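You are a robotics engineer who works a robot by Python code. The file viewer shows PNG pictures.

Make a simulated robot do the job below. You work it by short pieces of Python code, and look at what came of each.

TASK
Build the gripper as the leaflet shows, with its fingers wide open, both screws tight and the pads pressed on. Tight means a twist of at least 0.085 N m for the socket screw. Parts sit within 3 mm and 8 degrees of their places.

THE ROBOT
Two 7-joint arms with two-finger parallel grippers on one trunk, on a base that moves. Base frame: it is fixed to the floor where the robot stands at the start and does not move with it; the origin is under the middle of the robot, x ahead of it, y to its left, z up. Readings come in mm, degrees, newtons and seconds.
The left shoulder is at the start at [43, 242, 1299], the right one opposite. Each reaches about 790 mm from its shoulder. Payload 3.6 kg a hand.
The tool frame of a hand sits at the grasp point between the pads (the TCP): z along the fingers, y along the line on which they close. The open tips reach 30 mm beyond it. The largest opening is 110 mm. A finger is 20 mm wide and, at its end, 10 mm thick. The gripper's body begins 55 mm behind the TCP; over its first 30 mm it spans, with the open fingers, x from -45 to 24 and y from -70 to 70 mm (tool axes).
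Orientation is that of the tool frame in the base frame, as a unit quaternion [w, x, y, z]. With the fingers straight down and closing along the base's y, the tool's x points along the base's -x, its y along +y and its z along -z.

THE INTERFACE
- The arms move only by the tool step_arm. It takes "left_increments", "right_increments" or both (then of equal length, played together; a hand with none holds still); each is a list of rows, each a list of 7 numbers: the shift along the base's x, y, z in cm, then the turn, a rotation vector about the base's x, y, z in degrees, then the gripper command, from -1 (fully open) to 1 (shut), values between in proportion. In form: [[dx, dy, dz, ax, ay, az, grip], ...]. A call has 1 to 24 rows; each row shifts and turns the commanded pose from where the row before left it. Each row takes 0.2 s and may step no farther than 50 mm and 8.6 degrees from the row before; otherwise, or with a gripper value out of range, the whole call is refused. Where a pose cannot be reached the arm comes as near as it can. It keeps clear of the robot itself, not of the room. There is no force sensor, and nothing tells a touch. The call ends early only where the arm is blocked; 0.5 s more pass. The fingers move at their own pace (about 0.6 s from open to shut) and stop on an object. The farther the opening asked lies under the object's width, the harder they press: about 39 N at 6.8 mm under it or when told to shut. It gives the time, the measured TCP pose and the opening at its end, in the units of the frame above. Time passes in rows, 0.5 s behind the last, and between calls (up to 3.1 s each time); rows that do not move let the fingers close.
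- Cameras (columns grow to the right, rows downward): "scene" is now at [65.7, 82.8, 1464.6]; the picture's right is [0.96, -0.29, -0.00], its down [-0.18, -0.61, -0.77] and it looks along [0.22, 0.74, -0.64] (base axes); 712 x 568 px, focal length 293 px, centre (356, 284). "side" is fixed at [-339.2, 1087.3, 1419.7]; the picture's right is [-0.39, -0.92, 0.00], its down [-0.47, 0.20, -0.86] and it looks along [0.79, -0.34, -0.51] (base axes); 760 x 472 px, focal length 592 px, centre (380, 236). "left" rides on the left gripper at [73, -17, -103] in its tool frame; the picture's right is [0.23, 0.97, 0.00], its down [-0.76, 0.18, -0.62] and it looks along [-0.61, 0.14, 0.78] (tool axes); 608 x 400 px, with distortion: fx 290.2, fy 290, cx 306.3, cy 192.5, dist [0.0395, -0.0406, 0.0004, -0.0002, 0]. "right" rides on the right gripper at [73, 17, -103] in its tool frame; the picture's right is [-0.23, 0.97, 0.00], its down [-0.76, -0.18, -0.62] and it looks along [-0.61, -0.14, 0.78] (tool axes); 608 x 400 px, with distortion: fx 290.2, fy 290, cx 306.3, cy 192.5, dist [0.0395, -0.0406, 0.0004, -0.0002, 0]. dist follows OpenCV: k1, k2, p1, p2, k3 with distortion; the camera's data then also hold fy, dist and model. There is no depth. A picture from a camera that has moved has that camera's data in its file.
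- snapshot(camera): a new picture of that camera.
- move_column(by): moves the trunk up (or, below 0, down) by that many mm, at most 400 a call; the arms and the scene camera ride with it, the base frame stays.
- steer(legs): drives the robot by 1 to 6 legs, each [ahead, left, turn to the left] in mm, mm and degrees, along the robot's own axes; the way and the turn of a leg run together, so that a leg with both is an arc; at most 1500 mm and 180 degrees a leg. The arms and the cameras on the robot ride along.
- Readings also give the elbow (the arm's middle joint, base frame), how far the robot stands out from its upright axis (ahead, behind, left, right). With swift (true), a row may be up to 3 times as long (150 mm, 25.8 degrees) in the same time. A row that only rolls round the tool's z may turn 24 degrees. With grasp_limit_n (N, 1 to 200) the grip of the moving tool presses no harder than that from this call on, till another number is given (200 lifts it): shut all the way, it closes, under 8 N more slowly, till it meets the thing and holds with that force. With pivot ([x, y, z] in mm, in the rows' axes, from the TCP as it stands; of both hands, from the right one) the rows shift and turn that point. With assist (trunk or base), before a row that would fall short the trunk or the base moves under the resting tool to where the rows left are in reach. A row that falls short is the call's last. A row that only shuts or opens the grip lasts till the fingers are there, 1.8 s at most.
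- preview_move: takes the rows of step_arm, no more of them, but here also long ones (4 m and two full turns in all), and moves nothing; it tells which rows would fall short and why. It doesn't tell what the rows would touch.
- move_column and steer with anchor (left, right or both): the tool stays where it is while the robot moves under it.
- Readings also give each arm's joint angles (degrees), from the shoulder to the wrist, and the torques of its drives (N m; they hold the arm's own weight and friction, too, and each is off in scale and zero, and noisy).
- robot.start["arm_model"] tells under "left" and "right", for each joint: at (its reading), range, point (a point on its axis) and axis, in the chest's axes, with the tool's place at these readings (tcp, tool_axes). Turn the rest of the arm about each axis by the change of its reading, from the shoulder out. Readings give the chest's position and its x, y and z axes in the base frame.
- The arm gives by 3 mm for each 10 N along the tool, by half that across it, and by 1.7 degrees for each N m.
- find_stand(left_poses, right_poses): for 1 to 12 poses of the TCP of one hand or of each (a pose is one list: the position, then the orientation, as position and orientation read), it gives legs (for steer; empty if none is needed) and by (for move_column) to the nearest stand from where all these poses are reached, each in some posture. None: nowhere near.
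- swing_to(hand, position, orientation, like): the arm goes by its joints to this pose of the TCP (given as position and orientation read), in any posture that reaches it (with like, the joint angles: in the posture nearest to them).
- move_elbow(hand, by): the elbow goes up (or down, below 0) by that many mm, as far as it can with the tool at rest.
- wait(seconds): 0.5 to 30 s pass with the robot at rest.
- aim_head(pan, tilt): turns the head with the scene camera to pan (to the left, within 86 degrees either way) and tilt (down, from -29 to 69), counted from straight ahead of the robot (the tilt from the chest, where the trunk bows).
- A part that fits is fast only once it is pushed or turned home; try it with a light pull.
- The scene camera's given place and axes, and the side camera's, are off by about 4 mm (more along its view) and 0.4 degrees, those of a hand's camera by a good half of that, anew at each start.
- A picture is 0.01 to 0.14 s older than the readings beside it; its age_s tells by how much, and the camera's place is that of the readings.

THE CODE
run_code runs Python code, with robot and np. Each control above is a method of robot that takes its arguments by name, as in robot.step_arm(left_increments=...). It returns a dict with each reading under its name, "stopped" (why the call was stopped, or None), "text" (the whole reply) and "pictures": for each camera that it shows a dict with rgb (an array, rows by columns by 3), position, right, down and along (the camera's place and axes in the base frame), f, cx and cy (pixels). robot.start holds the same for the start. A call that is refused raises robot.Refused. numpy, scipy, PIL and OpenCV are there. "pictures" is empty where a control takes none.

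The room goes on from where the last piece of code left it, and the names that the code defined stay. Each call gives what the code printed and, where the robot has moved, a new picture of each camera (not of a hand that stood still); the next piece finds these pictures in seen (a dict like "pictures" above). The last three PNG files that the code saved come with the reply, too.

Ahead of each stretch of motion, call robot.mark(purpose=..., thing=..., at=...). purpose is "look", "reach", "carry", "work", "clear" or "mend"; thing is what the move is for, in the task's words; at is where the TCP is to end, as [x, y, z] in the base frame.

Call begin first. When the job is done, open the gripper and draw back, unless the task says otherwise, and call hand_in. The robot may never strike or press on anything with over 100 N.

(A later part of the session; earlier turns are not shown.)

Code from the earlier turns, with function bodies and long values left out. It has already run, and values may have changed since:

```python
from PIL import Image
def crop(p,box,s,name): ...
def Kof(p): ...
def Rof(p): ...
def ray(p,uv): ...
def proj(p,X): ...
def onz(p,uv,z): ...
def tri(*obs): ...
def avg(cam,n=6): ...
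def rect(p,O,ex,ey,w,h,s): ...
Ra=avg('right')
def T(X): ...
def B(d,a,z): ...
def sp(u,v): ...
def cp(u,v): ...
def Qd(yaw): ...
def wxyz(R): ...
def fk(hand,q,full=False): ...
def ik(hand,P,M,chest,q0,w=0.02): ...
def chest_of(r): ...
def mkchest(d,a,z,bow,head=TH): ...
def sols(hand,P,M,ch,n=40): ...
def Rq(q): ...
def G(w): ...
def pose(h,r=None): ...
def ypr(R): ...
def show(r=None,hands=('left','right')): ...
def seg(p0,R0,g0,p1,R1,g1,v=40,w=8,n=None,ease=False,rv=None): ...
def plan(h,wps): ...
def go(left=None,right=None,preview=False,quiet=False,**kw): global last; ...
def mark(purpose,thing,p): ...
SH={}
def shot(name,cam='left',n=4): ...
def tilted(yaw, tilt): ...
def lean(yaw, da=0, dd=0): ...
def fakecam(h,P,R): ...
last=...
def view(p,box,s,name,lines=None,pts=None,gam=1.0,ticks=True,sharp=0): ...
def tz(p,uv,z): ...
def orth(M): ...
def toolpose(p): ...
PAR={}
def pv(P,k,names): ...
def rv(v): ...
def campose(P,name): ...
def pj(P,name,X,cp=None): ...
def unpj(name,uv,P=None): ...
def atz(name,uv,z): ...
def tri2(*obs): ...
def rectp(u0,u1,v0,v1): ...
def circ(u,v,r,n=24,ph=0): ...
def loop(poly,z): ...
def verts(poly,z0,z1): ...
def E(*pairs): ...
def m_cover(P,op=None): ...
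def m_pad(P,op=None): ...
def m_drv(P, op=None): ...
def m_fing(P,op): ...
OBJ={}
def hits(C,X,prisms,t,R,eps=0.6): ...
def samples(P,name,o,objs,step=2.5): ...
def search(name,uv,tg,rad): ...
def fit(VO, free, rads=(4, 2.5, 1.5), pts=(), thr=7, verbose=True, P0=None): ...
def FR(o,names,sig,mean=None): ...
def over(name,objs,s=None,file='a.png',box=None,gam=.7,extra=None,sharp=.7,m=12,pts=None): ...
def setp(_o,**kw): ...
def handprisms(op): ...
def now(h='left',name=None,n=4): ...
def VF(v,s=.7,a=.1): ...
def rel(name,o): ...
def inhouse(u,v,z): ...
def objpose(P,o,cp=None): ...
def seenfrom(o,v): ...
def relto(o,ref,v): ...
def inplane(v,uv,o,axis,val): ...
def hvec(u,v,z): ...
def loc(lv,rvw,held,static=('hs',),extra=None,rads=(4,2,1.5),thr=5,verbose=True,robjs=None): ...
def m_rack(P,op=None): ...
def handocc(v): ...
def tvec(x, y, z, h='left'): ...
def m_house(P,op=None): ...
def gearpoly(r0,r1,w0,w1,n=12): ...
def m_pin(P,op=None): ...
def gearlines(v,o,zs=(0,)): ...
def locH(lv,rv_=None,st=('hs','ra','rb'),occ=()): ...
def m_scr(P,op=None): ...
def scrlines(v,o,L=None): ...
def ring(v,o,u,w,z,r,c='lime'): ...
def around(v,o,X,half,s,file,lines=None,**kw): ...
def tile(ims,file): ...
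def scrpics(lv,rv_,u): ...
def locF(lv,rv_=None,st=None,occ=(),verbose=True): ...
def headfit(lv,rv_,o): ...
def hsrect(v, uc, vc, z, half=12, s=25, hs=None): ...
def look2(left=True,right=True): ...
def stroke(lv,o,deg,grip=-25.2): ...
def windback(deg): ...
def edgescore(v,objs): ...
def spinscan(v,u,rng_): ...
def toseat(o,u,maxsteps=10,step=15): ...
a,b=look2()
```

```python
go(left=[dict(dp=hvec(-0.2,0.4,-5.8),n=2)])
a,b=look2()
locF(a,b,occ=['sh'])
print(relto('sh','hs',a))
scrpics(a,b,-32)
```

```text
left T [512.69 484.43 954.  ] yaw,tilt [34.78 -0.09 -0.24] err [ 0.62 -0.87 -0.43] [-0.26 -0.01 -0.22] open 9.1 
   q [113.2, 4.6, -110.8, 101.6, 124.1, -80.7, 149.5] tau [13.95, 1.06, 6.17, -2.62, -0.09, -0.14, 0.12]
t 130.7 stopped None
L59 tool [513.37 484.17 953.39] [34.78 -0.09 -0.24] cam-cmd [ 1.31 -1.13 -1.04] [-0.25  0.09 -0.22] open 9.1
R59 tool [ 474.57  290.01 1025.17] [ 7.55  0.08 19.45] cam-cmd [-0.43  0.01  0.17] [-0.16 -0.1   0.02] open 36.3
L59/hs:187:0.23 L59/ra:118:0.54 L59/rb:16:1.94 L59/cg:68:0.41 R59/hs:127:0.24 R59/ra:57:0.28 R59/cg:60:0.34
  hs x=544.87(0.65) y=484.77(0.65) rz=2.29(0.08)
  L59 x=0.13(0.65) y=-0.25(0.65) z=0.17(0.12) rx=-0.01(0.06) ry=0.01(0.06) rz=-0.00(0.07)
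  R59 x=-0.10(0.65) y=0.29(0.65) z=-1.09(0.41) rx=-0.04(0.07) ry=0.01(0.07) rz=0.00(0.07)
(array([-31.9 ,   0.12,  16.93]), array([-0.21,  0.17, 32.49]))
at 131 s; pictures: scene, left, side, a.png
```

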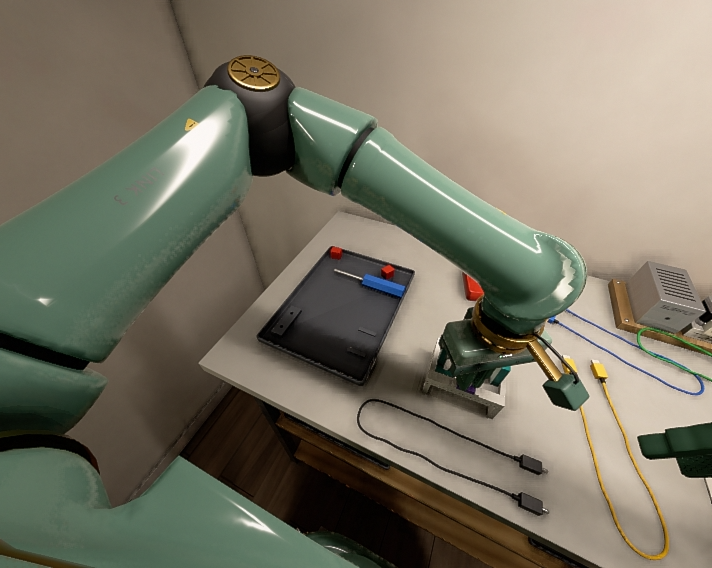

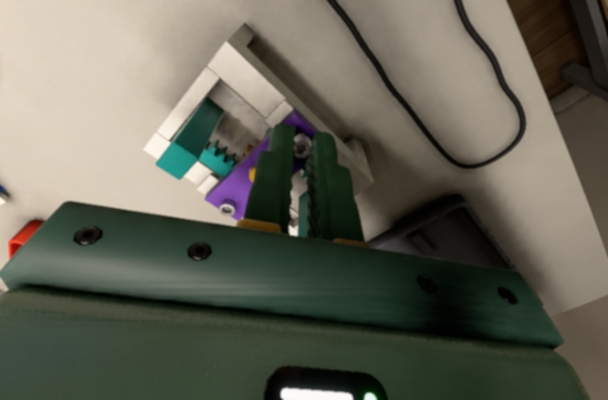

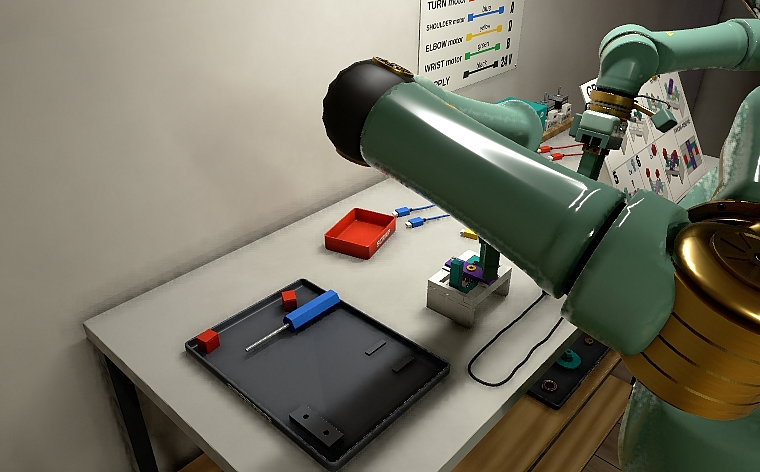

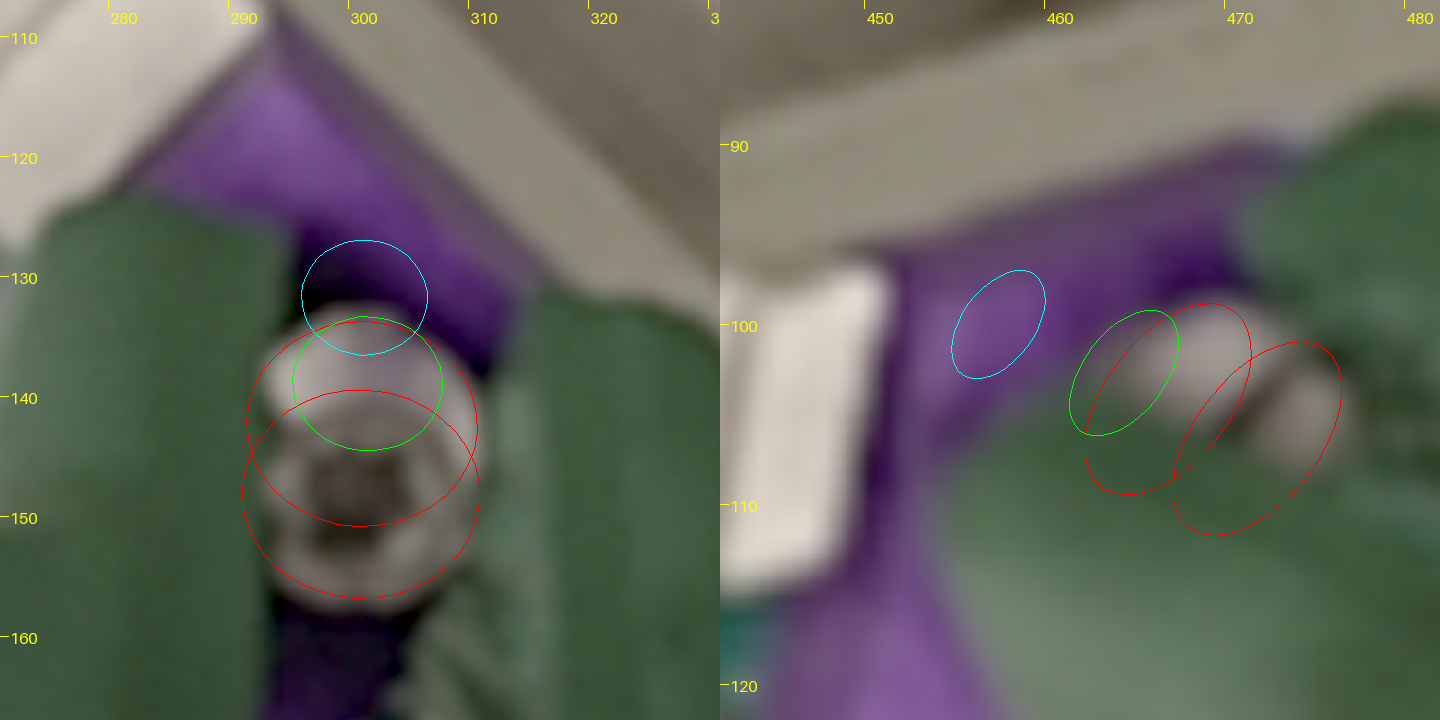

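```python
mark('work','second socket screw',tuple(inhouse(-32,0,41)))
go(left=[dict(dp=(0,0,-1.2),roll=-5,n=1),dict(roll=-147.5,n=7),dict(dp=(0,0,-.7),roll=-6,n=1),dict(roll=-147.5,n=7)])
a,b=look2()
locF(a,b,occ=['sh'])
print(relto('sh','hs',a))
scrpics(a,b,-32)
```

```text
left T [512.05 485.93 952.6 ] yaw,tilt [88.7   0.06 -0.1 ] err [-0.02  0.63  0.07] [-0.06 -0.1  -0.3 ] open 9.1 
   q [75.2, 5.5, -71.7, 101.9, 123.1, -140.4, -128.6] tau [12.12, -1.94, 5.87, 0.69, -0.22, -0.18, 0.04]
t 134.3 stopped None
L60 tool [513.35 483.64 952.8 ] [88.65  0.01  0.  ] cam-cmd [ 1.28 -1.66  0.27] [ 0.   -0.01 -0.35] open 9.1
R60 tool [ 474.54  290.01 1025.05] [ 7.56  0.07 19.44] cam-cmd [-0.46  0.01  0.05] [-0.16 -0.08  0.02] open 36.3
L60/hs:240:0.21 L60/ra:111:0.88 L60/rb:42:1.15 L60/cg:149:0.32 R60/hs:127:0.19 R60/ra:56:0.29 R60/rb:8:0.24 R60/cg:62:0.33
  hs x=545.13(0.65) y=483.39(0.65) rz=-0.11(0.07)
  L60 x=-0.15(0.65) y=0.46(0.65) z=0.12(0.09) rx=0.02(0.05) ry=0.00(0.06) rz=0.03(0.07)
  R60 x=0.14(0.65) y=-0.39(0.65) z=-1.18(0.41) rx=-0.03(0.07) ry=0.02(0.07) rz=-0.04(0.07)
(array([-32.04,   0.16,  16.29]), array([ 0.01, -0.02, 88.79]))
at 134 s; pictures: scene, left, side, a.png
```

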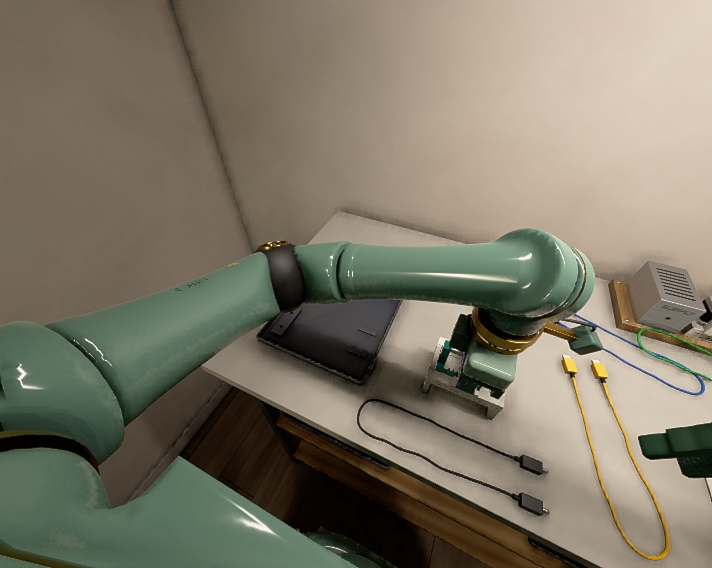

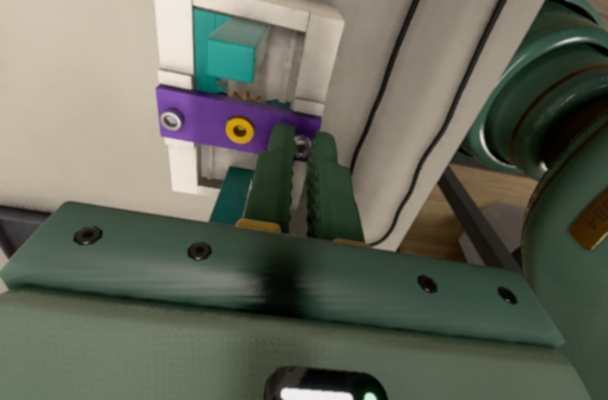

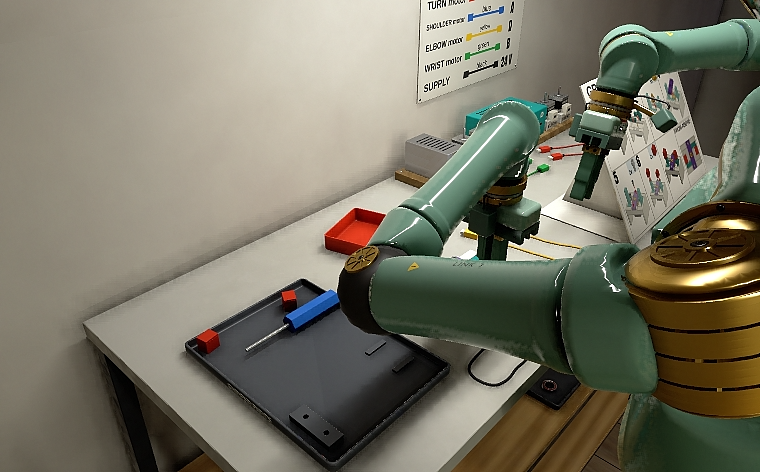

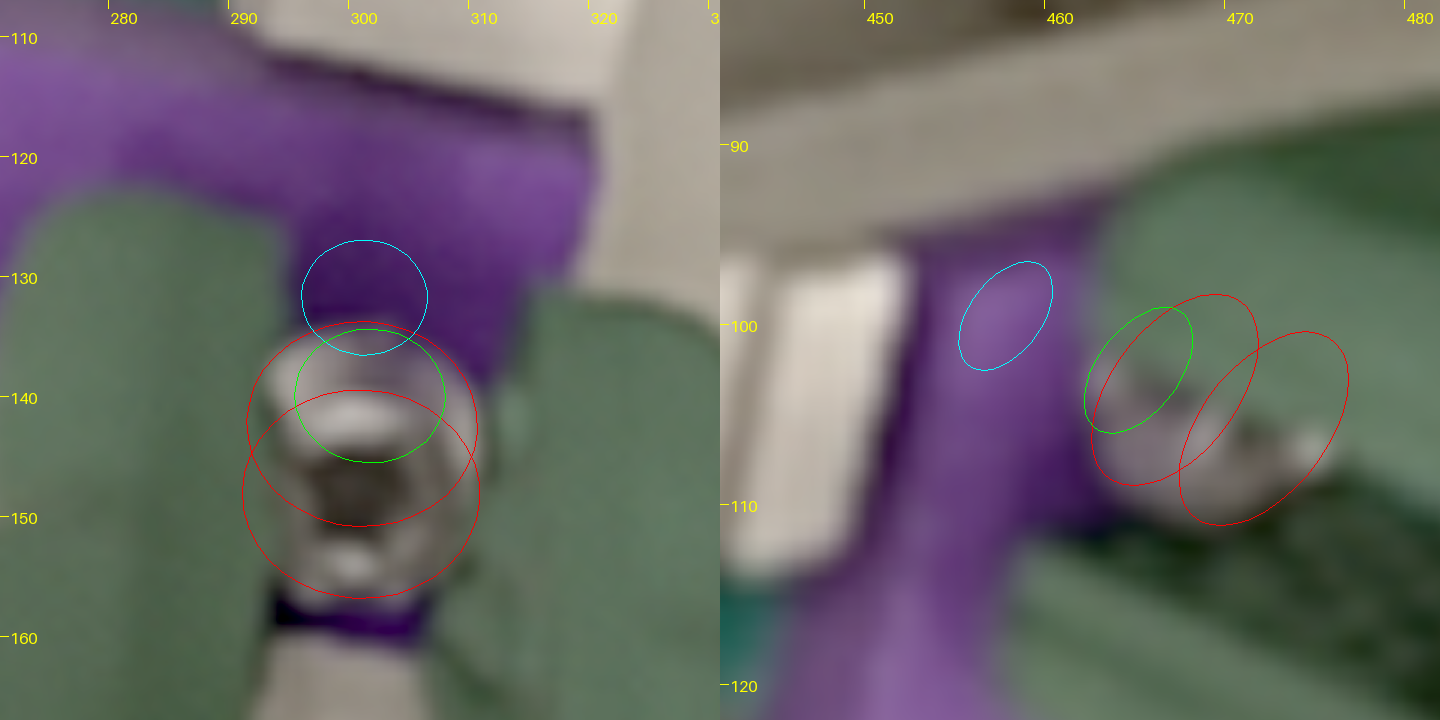

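```python
OBJ['sb']=(m_scr,'hs');setp('sb',x=-32.1,y=0,z=17.0)
go(left=[dict(dp=(0,0,1.6),g=G(17),n=2),dict(roll=310,n=14)],preview=True)
a,b=windback(310);show(hands=['left'])
print(rel(a,'sb'))
tile([around(a,'sb',(0,0,-3),30,12,None,scrlines(a,'sb',1),gam=.6,sharp=.7),around(b,'sb',(0,0,-3),20,18,None,scrlines(b,'sb',1),gam=.6,sharp=.7)],'a.png')
```

```text
16 rows; every row is in reach
L61 tool [512.2  484.63 952.98] [39.28 -0.07  0.23] cam-cmd [ 0.13 -0.67 -1.15] [0.23 0.07 0.28] open 16.9
R61 tool [ 474.83  289.97 1025.03] [ 7.56  0.05 19.44] cam-cmd [-0.17 -0.03  0.03] [-0.17 -0.07  0.03] open 36.3
housing [544.34 483.81   0.09]
left T [511.99 486.29 952.6 ] yaw,tilt [39.3  -0.14  0.21] err [-0.08  0.98 -1.53] [0.13 0.22 0.3 ] open 16.9 
   q [121.0, 1.4, -118.0, 102.0, 128.4, -71.2, 148.5] tau [13.34, 3.05, 6.15, -2.27, -0.03, -0.06, 0.06]
t 138.2 stopped None
(array([ -0.74,  -0.62, -24.2 ]), array([ -0.28,   0.03, -39.16]))
at 138 s; pictures: scene, left, side, a.png
```

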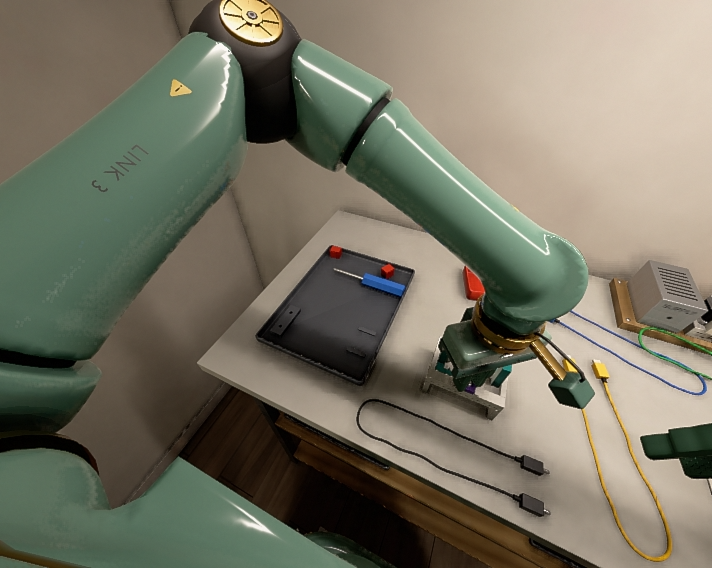

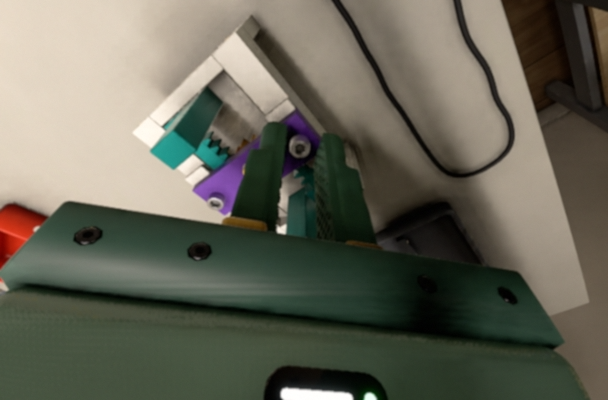

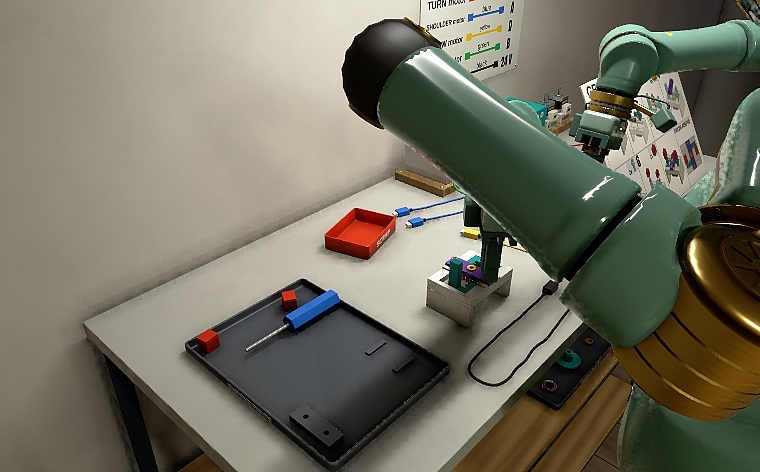

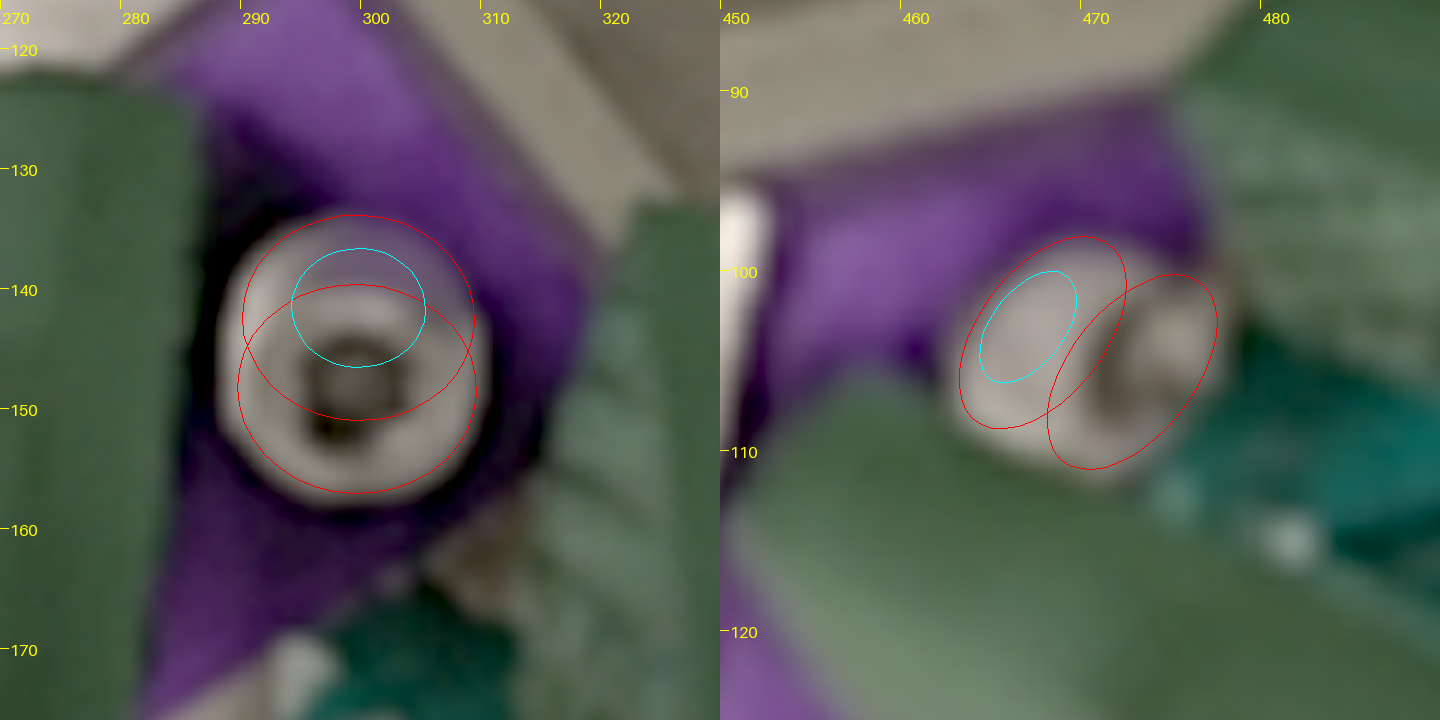

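```python
stroke(a,'sb',320)
a,b=windback(320);show(hands=['left'])
print(rel(a,'sb'),PAR['sb.z'])
tile([around(a,'sb',(0,0,-3),30,12,None,scrlines(a,'sb',1),gam=.6,sharp=.7),around(b,'sb',(0,0,-3),20,18,None,scrlines(b,'sb',1),gam=.6,sharp=.7)],'a.png')
```

```text
offset [ -0.74  -0.62 -24.2 ]
left T [513.05 484.27 953.4 ] yaw,tilt [78.68 -0.1  -0.05] err [ 1.11 -0.37  0.58] [-0.09  0.07 -0.32] open 9.1 
   q [74.4, 5.2, -70.9, 101.7, 123.5, -141.8, -137.9] tau [12.74, -3.01, 5.76, 1.24, -0.12, 0.13, 0.07]
t 143.0 stopped None
L62 tool [513.18 483.3  951.61] [38.96  0.05  0.16] cam-cmd [ 1.24 -1.34 -2.81] [ 0.16 -0.05 -0.04] open 16.9
R62 tool [ 475.17  290.04 1024.92] [ 7.56  0.05 19.45] cam-cmd [ 0.17  0.04 -0.08] [-0.16 -0.06  0.03] open 36.3
housing [544.96 482.79  -1.27]
left T [512.66 485.1  952.3 ] yaw,tilt [38.94  0.1   0.13] err [ 0.72  0.46 -2.12] [ 0.16 -0.04 -0.06] open 16.9 
   q [120.5, 0.9, -118.7, 101.6, 127.6, -70.0, 147.9] tau [13.56, 3.01, 6.01, -2.58, 0.03, -0.04, 0.0]
t 147.6 stopped None
(array([ -0.31,   0.24, -23.69]), array([ -0.15,   0.15, -40.19])) 16.11111111111111
at 148 s; pictures: scene, side, a.png
```

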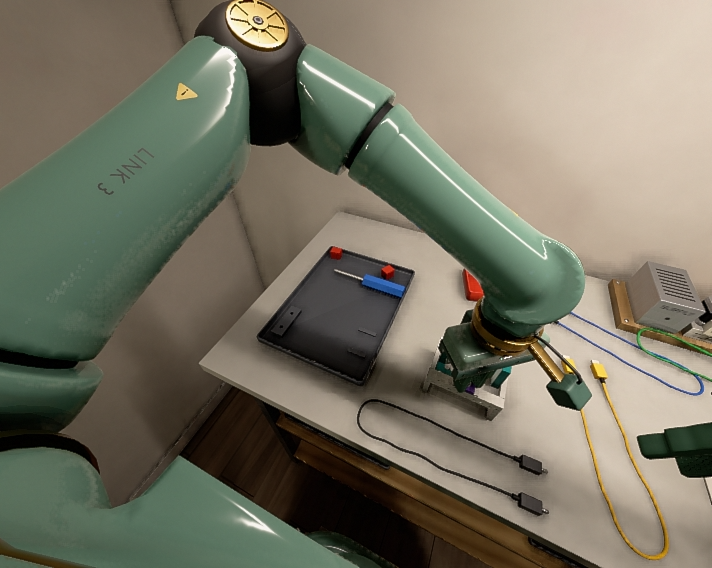

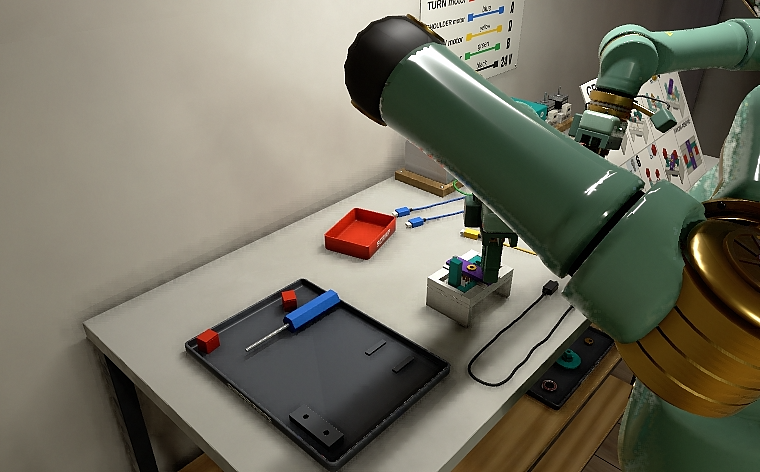

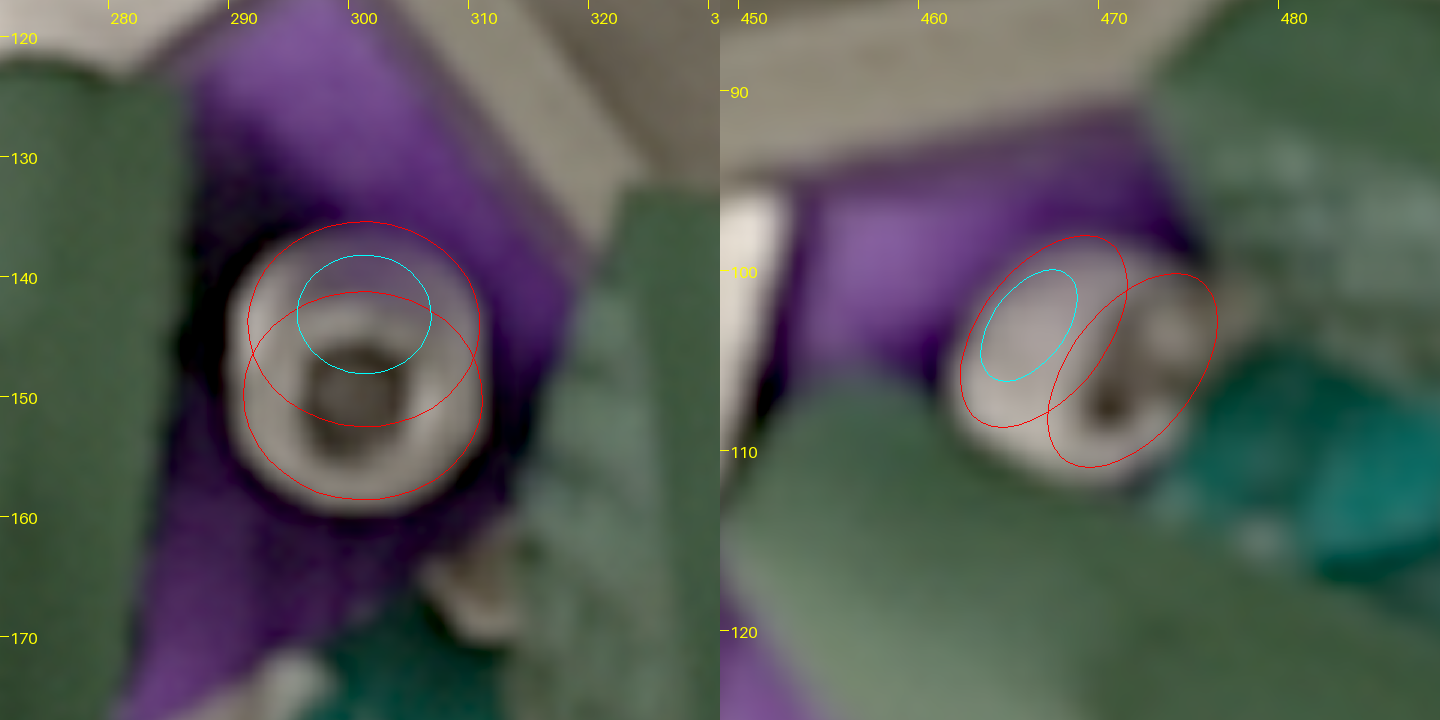

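```python
stroke(a,'sb',320,grip=-24.4)
a,b=windback(320);show(hands=['left'])
print(rel(a,'sb'),PAR['sb.z'])
tile([around(a,'sb',(0,0,-3),30,12,None,scrlines(a,'sb',1),gam=.6,sharp=.7),around(b,'sb',(0,0,-3),20,18,None,scrlines(b,'sb',1),gam=.6,sharp=.7)],'a.png')
```

```text
offset [ -0.31   0.24 -23.69]
left T [513.72 484.3  952.8 ] yaw,tilt [78.61  0.15  0.21] err [ 2.06 -0.34 -0.02] [ 0.25 -0.05 -0.39] open 8.5 
   q [75.2, 5.3, -72.0, 101.5, 122.8, -140.4, -138.7] tau [12.18, -2.75, 5.67, 1.32, -0.18, -0.02, 0.03]
t 152.4 stopped None
L63 tool [512.58 484.95 952.48] [39.22  0.01  0.35] cam-cmd [ 0.91  0.32 -1.94] [ 0.35 -0.02  0.22] open 17.5
R63 tool [ 474.79  289.78 1025.26] [ 7.55  0.08 19.44] cam-cmd [-0.21 -0.22  0.26] [-0.16 -0.09  0.02] open 36.3
housing [545.24 482.56  -4.94]
left T [513.02 485.16 952.7 ] yaw,tilt [39.14 -0.14  0.21] err [ 1.35  0.53 -1.72] [0.13 0.22 0.14] open 17.5 
   q [118.7, 1.3, -118.2, 101.0, 126.9, -71.3, 148.5] tau [13.49, 2.66, 6.31, -2.44, -0.09, -0.06, 0.03]
t 156.3 stopped None
(array([  0.62,   0.16, -25.91]), array([ -0.34,   0.1 , -44.15])) 15.222222222222221
at 156 s; pictures: scene, side, a.png
```

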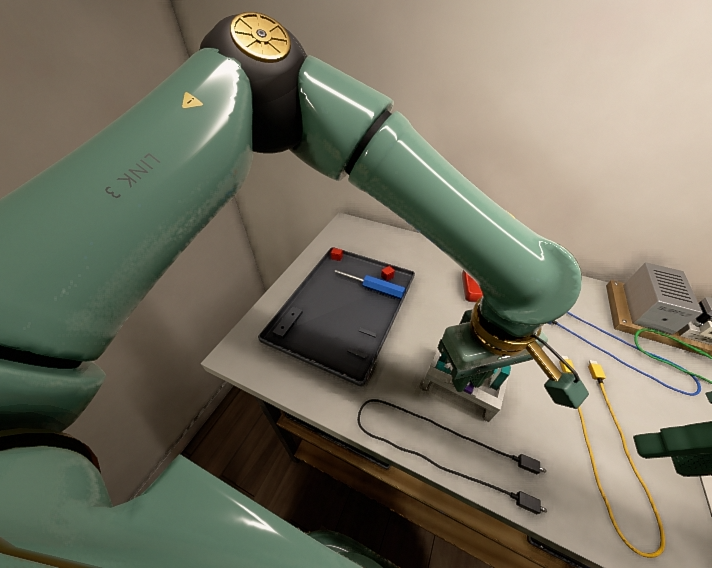

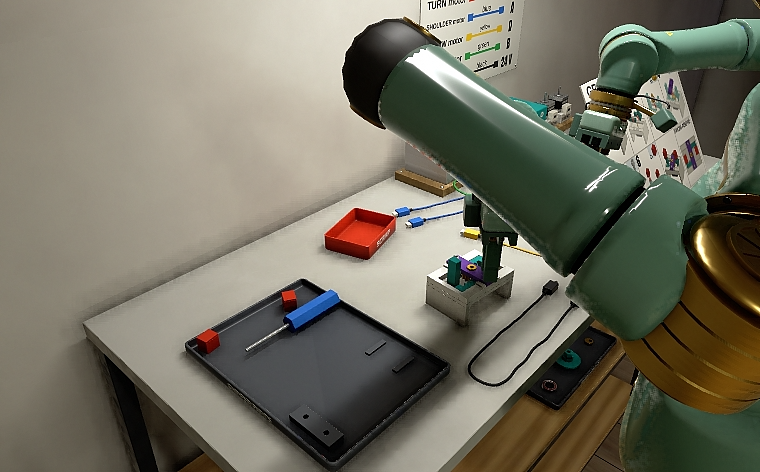

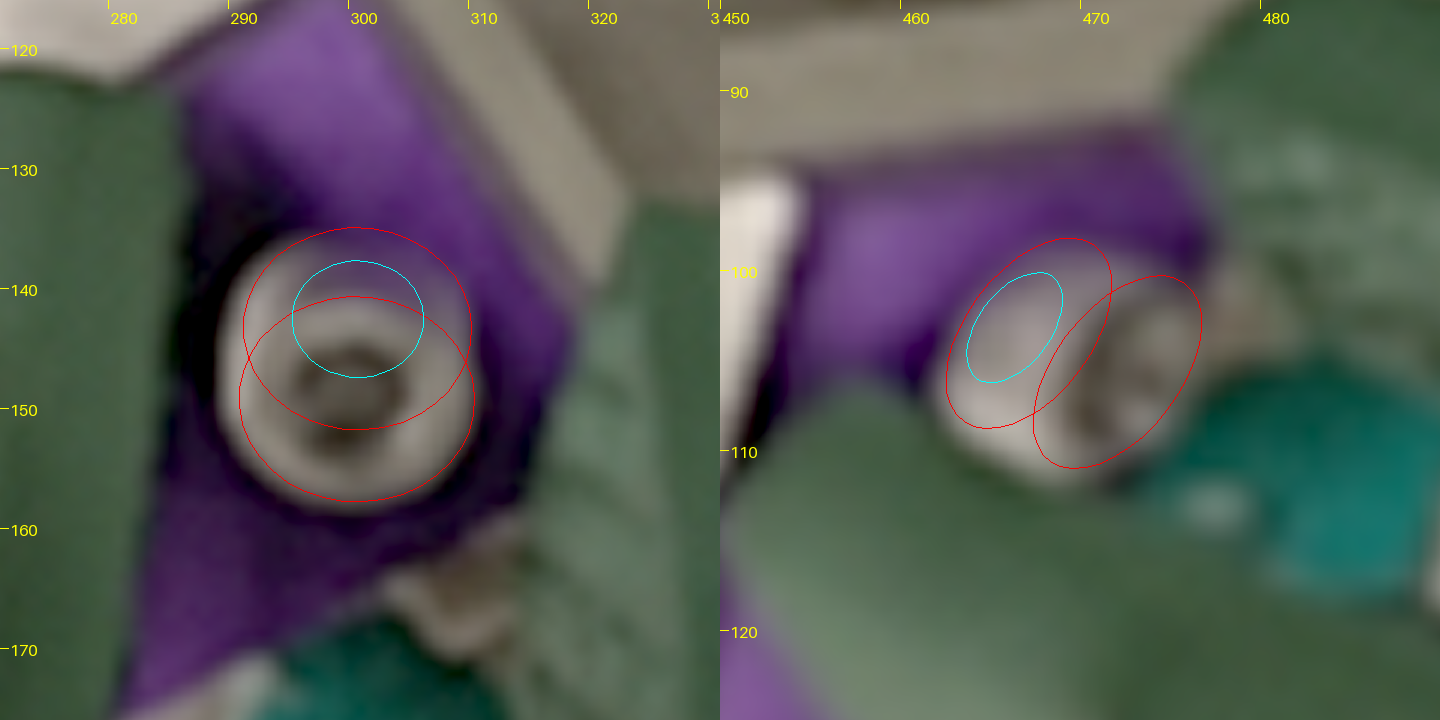

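```python
print(list(SH.keys()))
ims=[]
for k in ['R1','R2','R3','L3']:
    if k in SH: ims.append(Image.fromarray(np.clip(SH[k]['rgb'],0,255).astype(np.uint8)))
tile(ims[:2],'a.png');tile(ims[2:],'b.png')
print({k:v for k,v in PAR.items() if k.startswith('drv') or k.startswith('screw') or k.startswith('pad')})
```

```text
['R2', 'L2', 'R3', 'C3', 'L3', 'L0', 'R0', 'S0', 'L4', 'L5', 'L6', 'R6', 'L6b', 'L7', 'R7', 'L8', 'R8', 'L9', 'R9', 'L10', 'R10', 'L11', 'R11', 'L12', 'R12', 'L13', 'L14', 'L15', 'R15', 'L16', 'R16', 'L17', 'R17', 'L18', 'R18', 'L19', 'L20', 'L21', 'R21', 'L22', 'R22', 'L23', 'R23', 'L24', 'R24', 'L25', 'R25', 'L26', 'L27', 'L28', 'R28', 'L29', 'R29', 'L30', 'L31', 'R31', 'L32', 'L33', 'L34', 'L35', 'R35', 'L36', 'L37', 'L38', 'L39', 'R39', 'L40', 'R40', 'L41', 'R41', 'L42', 'R42', 'L43', 'R43', 'L44', 'R44', 'L45', 'R45', 'L46', 'R46', 'L47', 'R47', 'L48', 'R48', 'L49', 'R49', 'L50', 'R50', 'L51', 'R51', 'L52', 'R52', 'L53', 'L54', 'L55', 'L56', 'R56', 'L57', 'R57', 'L58', 'R58', 'L59', 'R59', 'L60', 'R60', 'L61', 'R61', 'L62', 'R62', 'L63', 'R63']
{'pad.U': np.float64(11.508898607473025), 'pad.V': np.float64(9.466889606312929), 'pad.H': 24.0, 'drv.r': 14.0, 'drv.s': 76.0, 'drv.L': 168.0, 'screw.r': 5.0, 'screw.h': 6.0, 'screw.rs': 2.9, 'screw.L': 12.0, 'screw.af': 5.0}
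at 156 s; pictures: a.png, b.png
```

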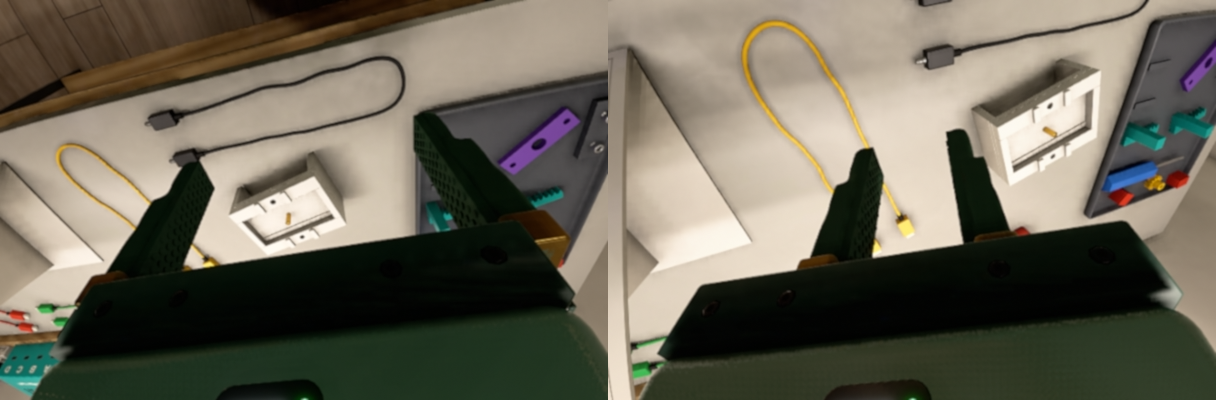

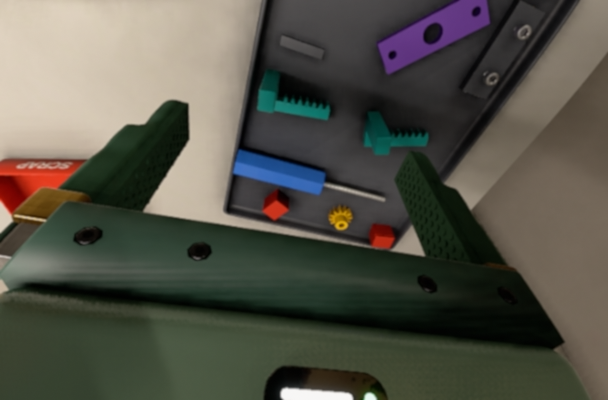

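```python
import os,glob
print(sorted(glob.glob('*.png')))
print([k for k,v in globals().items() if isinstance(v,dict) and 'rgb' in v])
ims=[Image.fromarray(np.clip(SH[k]['rgb'],0,255).astype(np.uint8)) for k in ['C3','S0']]
tile(ims,'a.png')
```

```text
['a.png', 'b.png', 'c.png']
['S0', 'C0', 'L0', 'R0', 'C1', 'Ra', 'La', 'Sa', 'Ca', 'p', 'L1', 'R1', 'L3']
at 156 s; pictures: a.png
```

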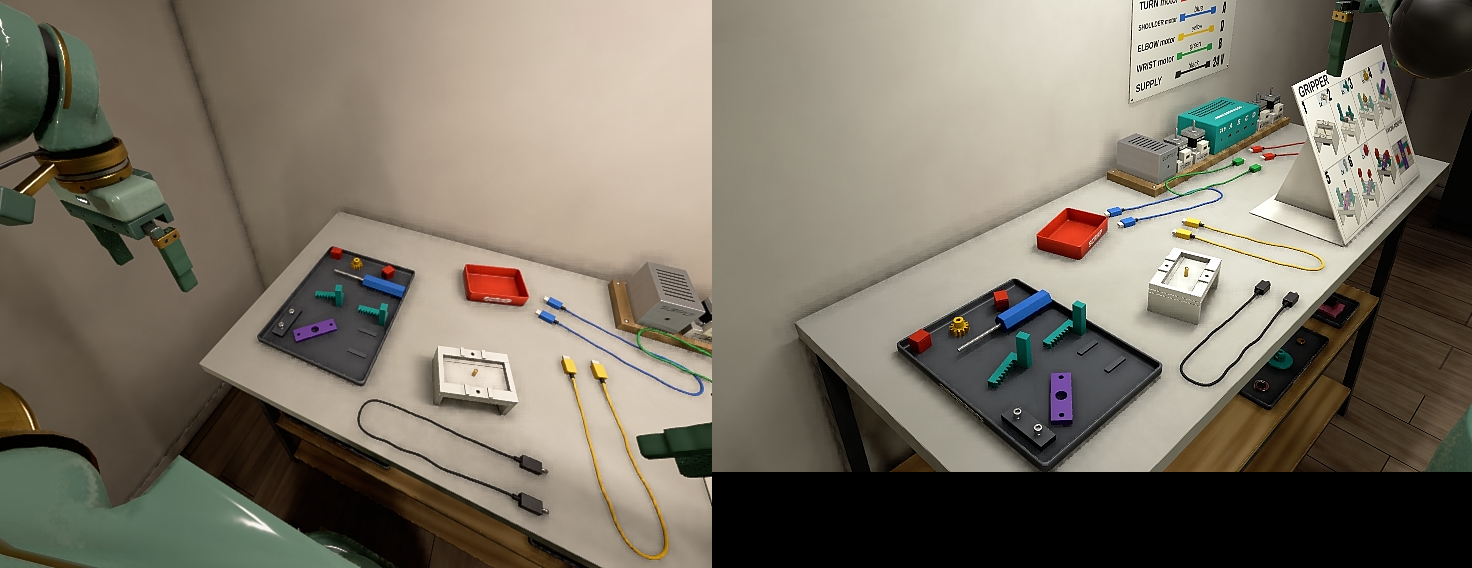

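```python
ims=[Image.fromarray(np.clip(globals()[k]['rgb'],0,255).astype(np.uint8)) for k in ['C0','C1','Ca']]
tile(ims,'a.png')
ims=[Image.fromarray(np.clip(globals()[k]['rgb'],0,255).astype(np.uint8)) for k in ['Ra','La','R1']]
tile(ims,'b.png')
```

```text
at 156 s; pictures: b.png
```

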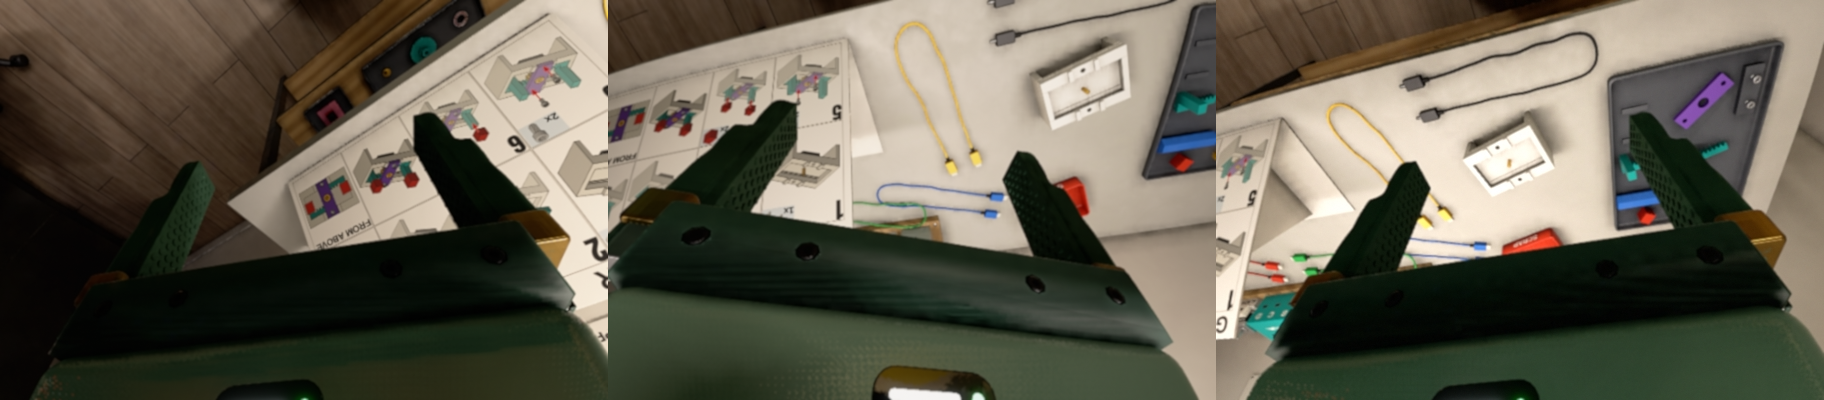

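```python
I=view(Ra,(440,10,608,200),6,None,ticks=False,sharp=.7).rotate(180);I.save('b.png')
ims=[Image.fromarray(np.clip(globals()[k]['rgb'],0,255).astype(np.uint8)) for k in ['C1','Ca']]
tile(ims,'c.png')
```

```text
at 156 s; pictures: b.png, c.png
```

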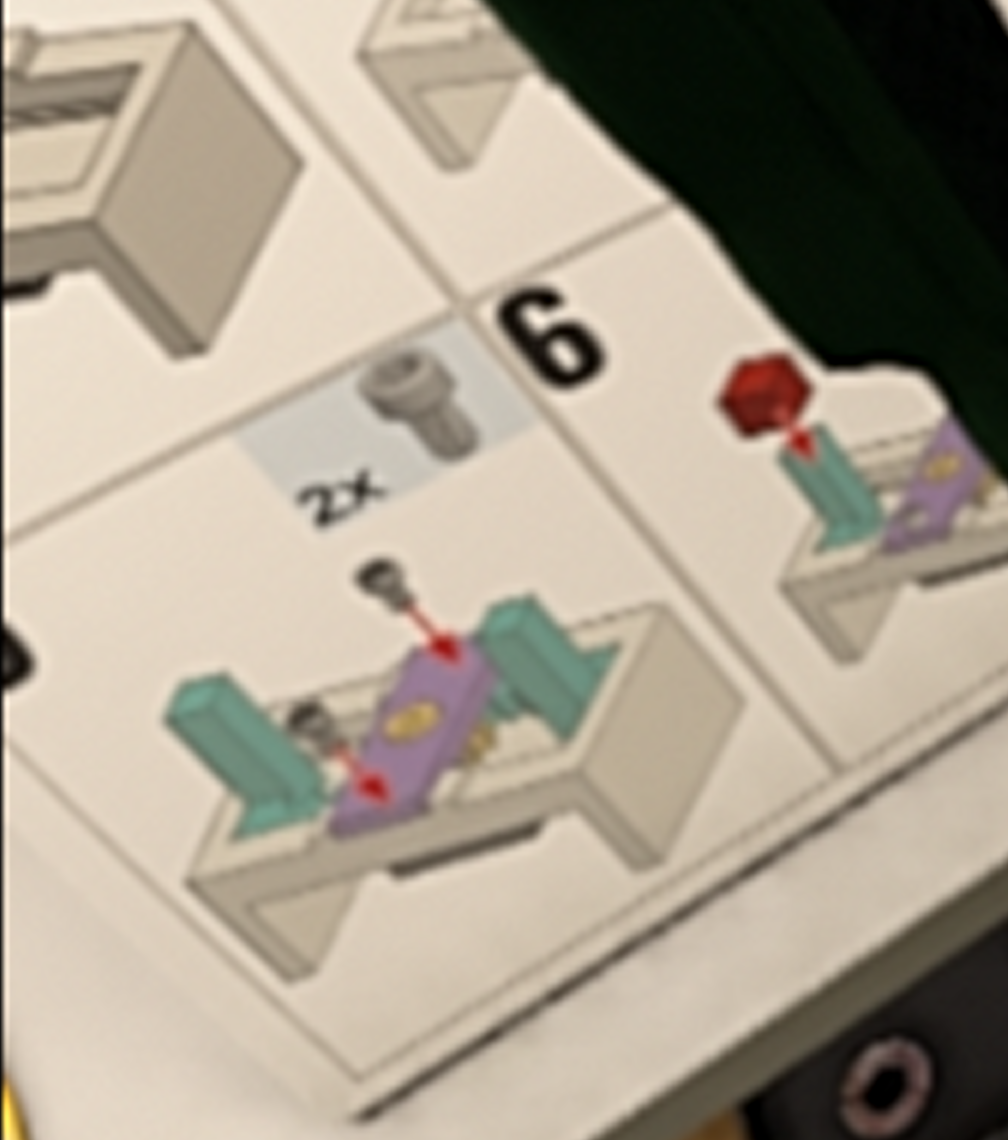

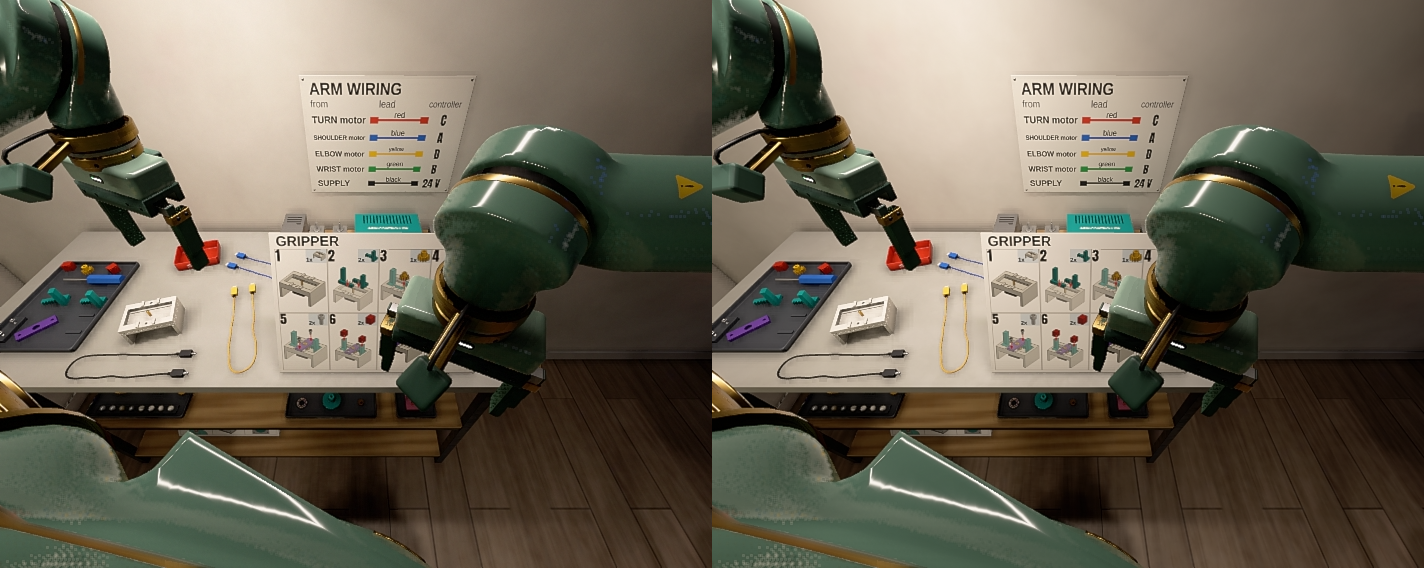

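```python
am=robot.start['arm_model']['right']
print({k:(v if k!='joints' else None) for k,v in am.items()} if isinstance(am,dict) else am)
print(last['chest position'],last['chest axes'],last['right_joint angles'],T(np.array(last['right_elbow'])),T(np.array(last['left_elbow'])))
```

```text
{'at': [107.71, 10.34, -89.35, 118.69, -109.13, 104.18, -104.71], 'range': [[-66.0, 170.0], [-23.0, 147.0], [-147.0, 147.0], [2.0, 144.0], [-164.0, 164.0], [-164.0, 164.0], [-172.0, 172.0]], 'point': [[19.5, -173.9, 0.2], [19.5, -242.0, 0.2], [107.3, -258.8, 28.2], [316.8, -269.3, 95.5], [315.2, -172.6, 96.2], [255.8, 13.2, 79.3], [259.5, 13.2, 24.4]], 'axis': [[0.0, -1.0, -0.0002], [0.3045, 0.0002, -0.9525], [0.9371, -0.1795, 0.2995], [-0.3064, -0.0114, 0.9518], [-0.303, 0.9491, -0.0862], [-0.8028, 0.2204, -0.554], [0.0656, 0.0003, -0.9978]], 'slides': [False, False, False, False, False, False, False], 'tcp': [268.3, 13.3, -110.3], 'tool_axes': [[-0.9978, 0.0004, -0.0656], [0.0003, 1.0, 0.0003], [0.0656, 0.0003, -0.9978]]}
[-59.1, 536.7, 1186.5] [[0.8977, 0.415, -0.148], [-0.4196, 0.9077, 0.0001], [0.1344, 0.062, 0.989]] [111.4, 72.1, -99.8, 134.0, -100.5, 84.9, -152.3] [ 313.55  -13.21 1206.4 ] [ 484.62  739.37 1277.4 ]
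at 156 s; pictures: none, as the robot has not moved
```

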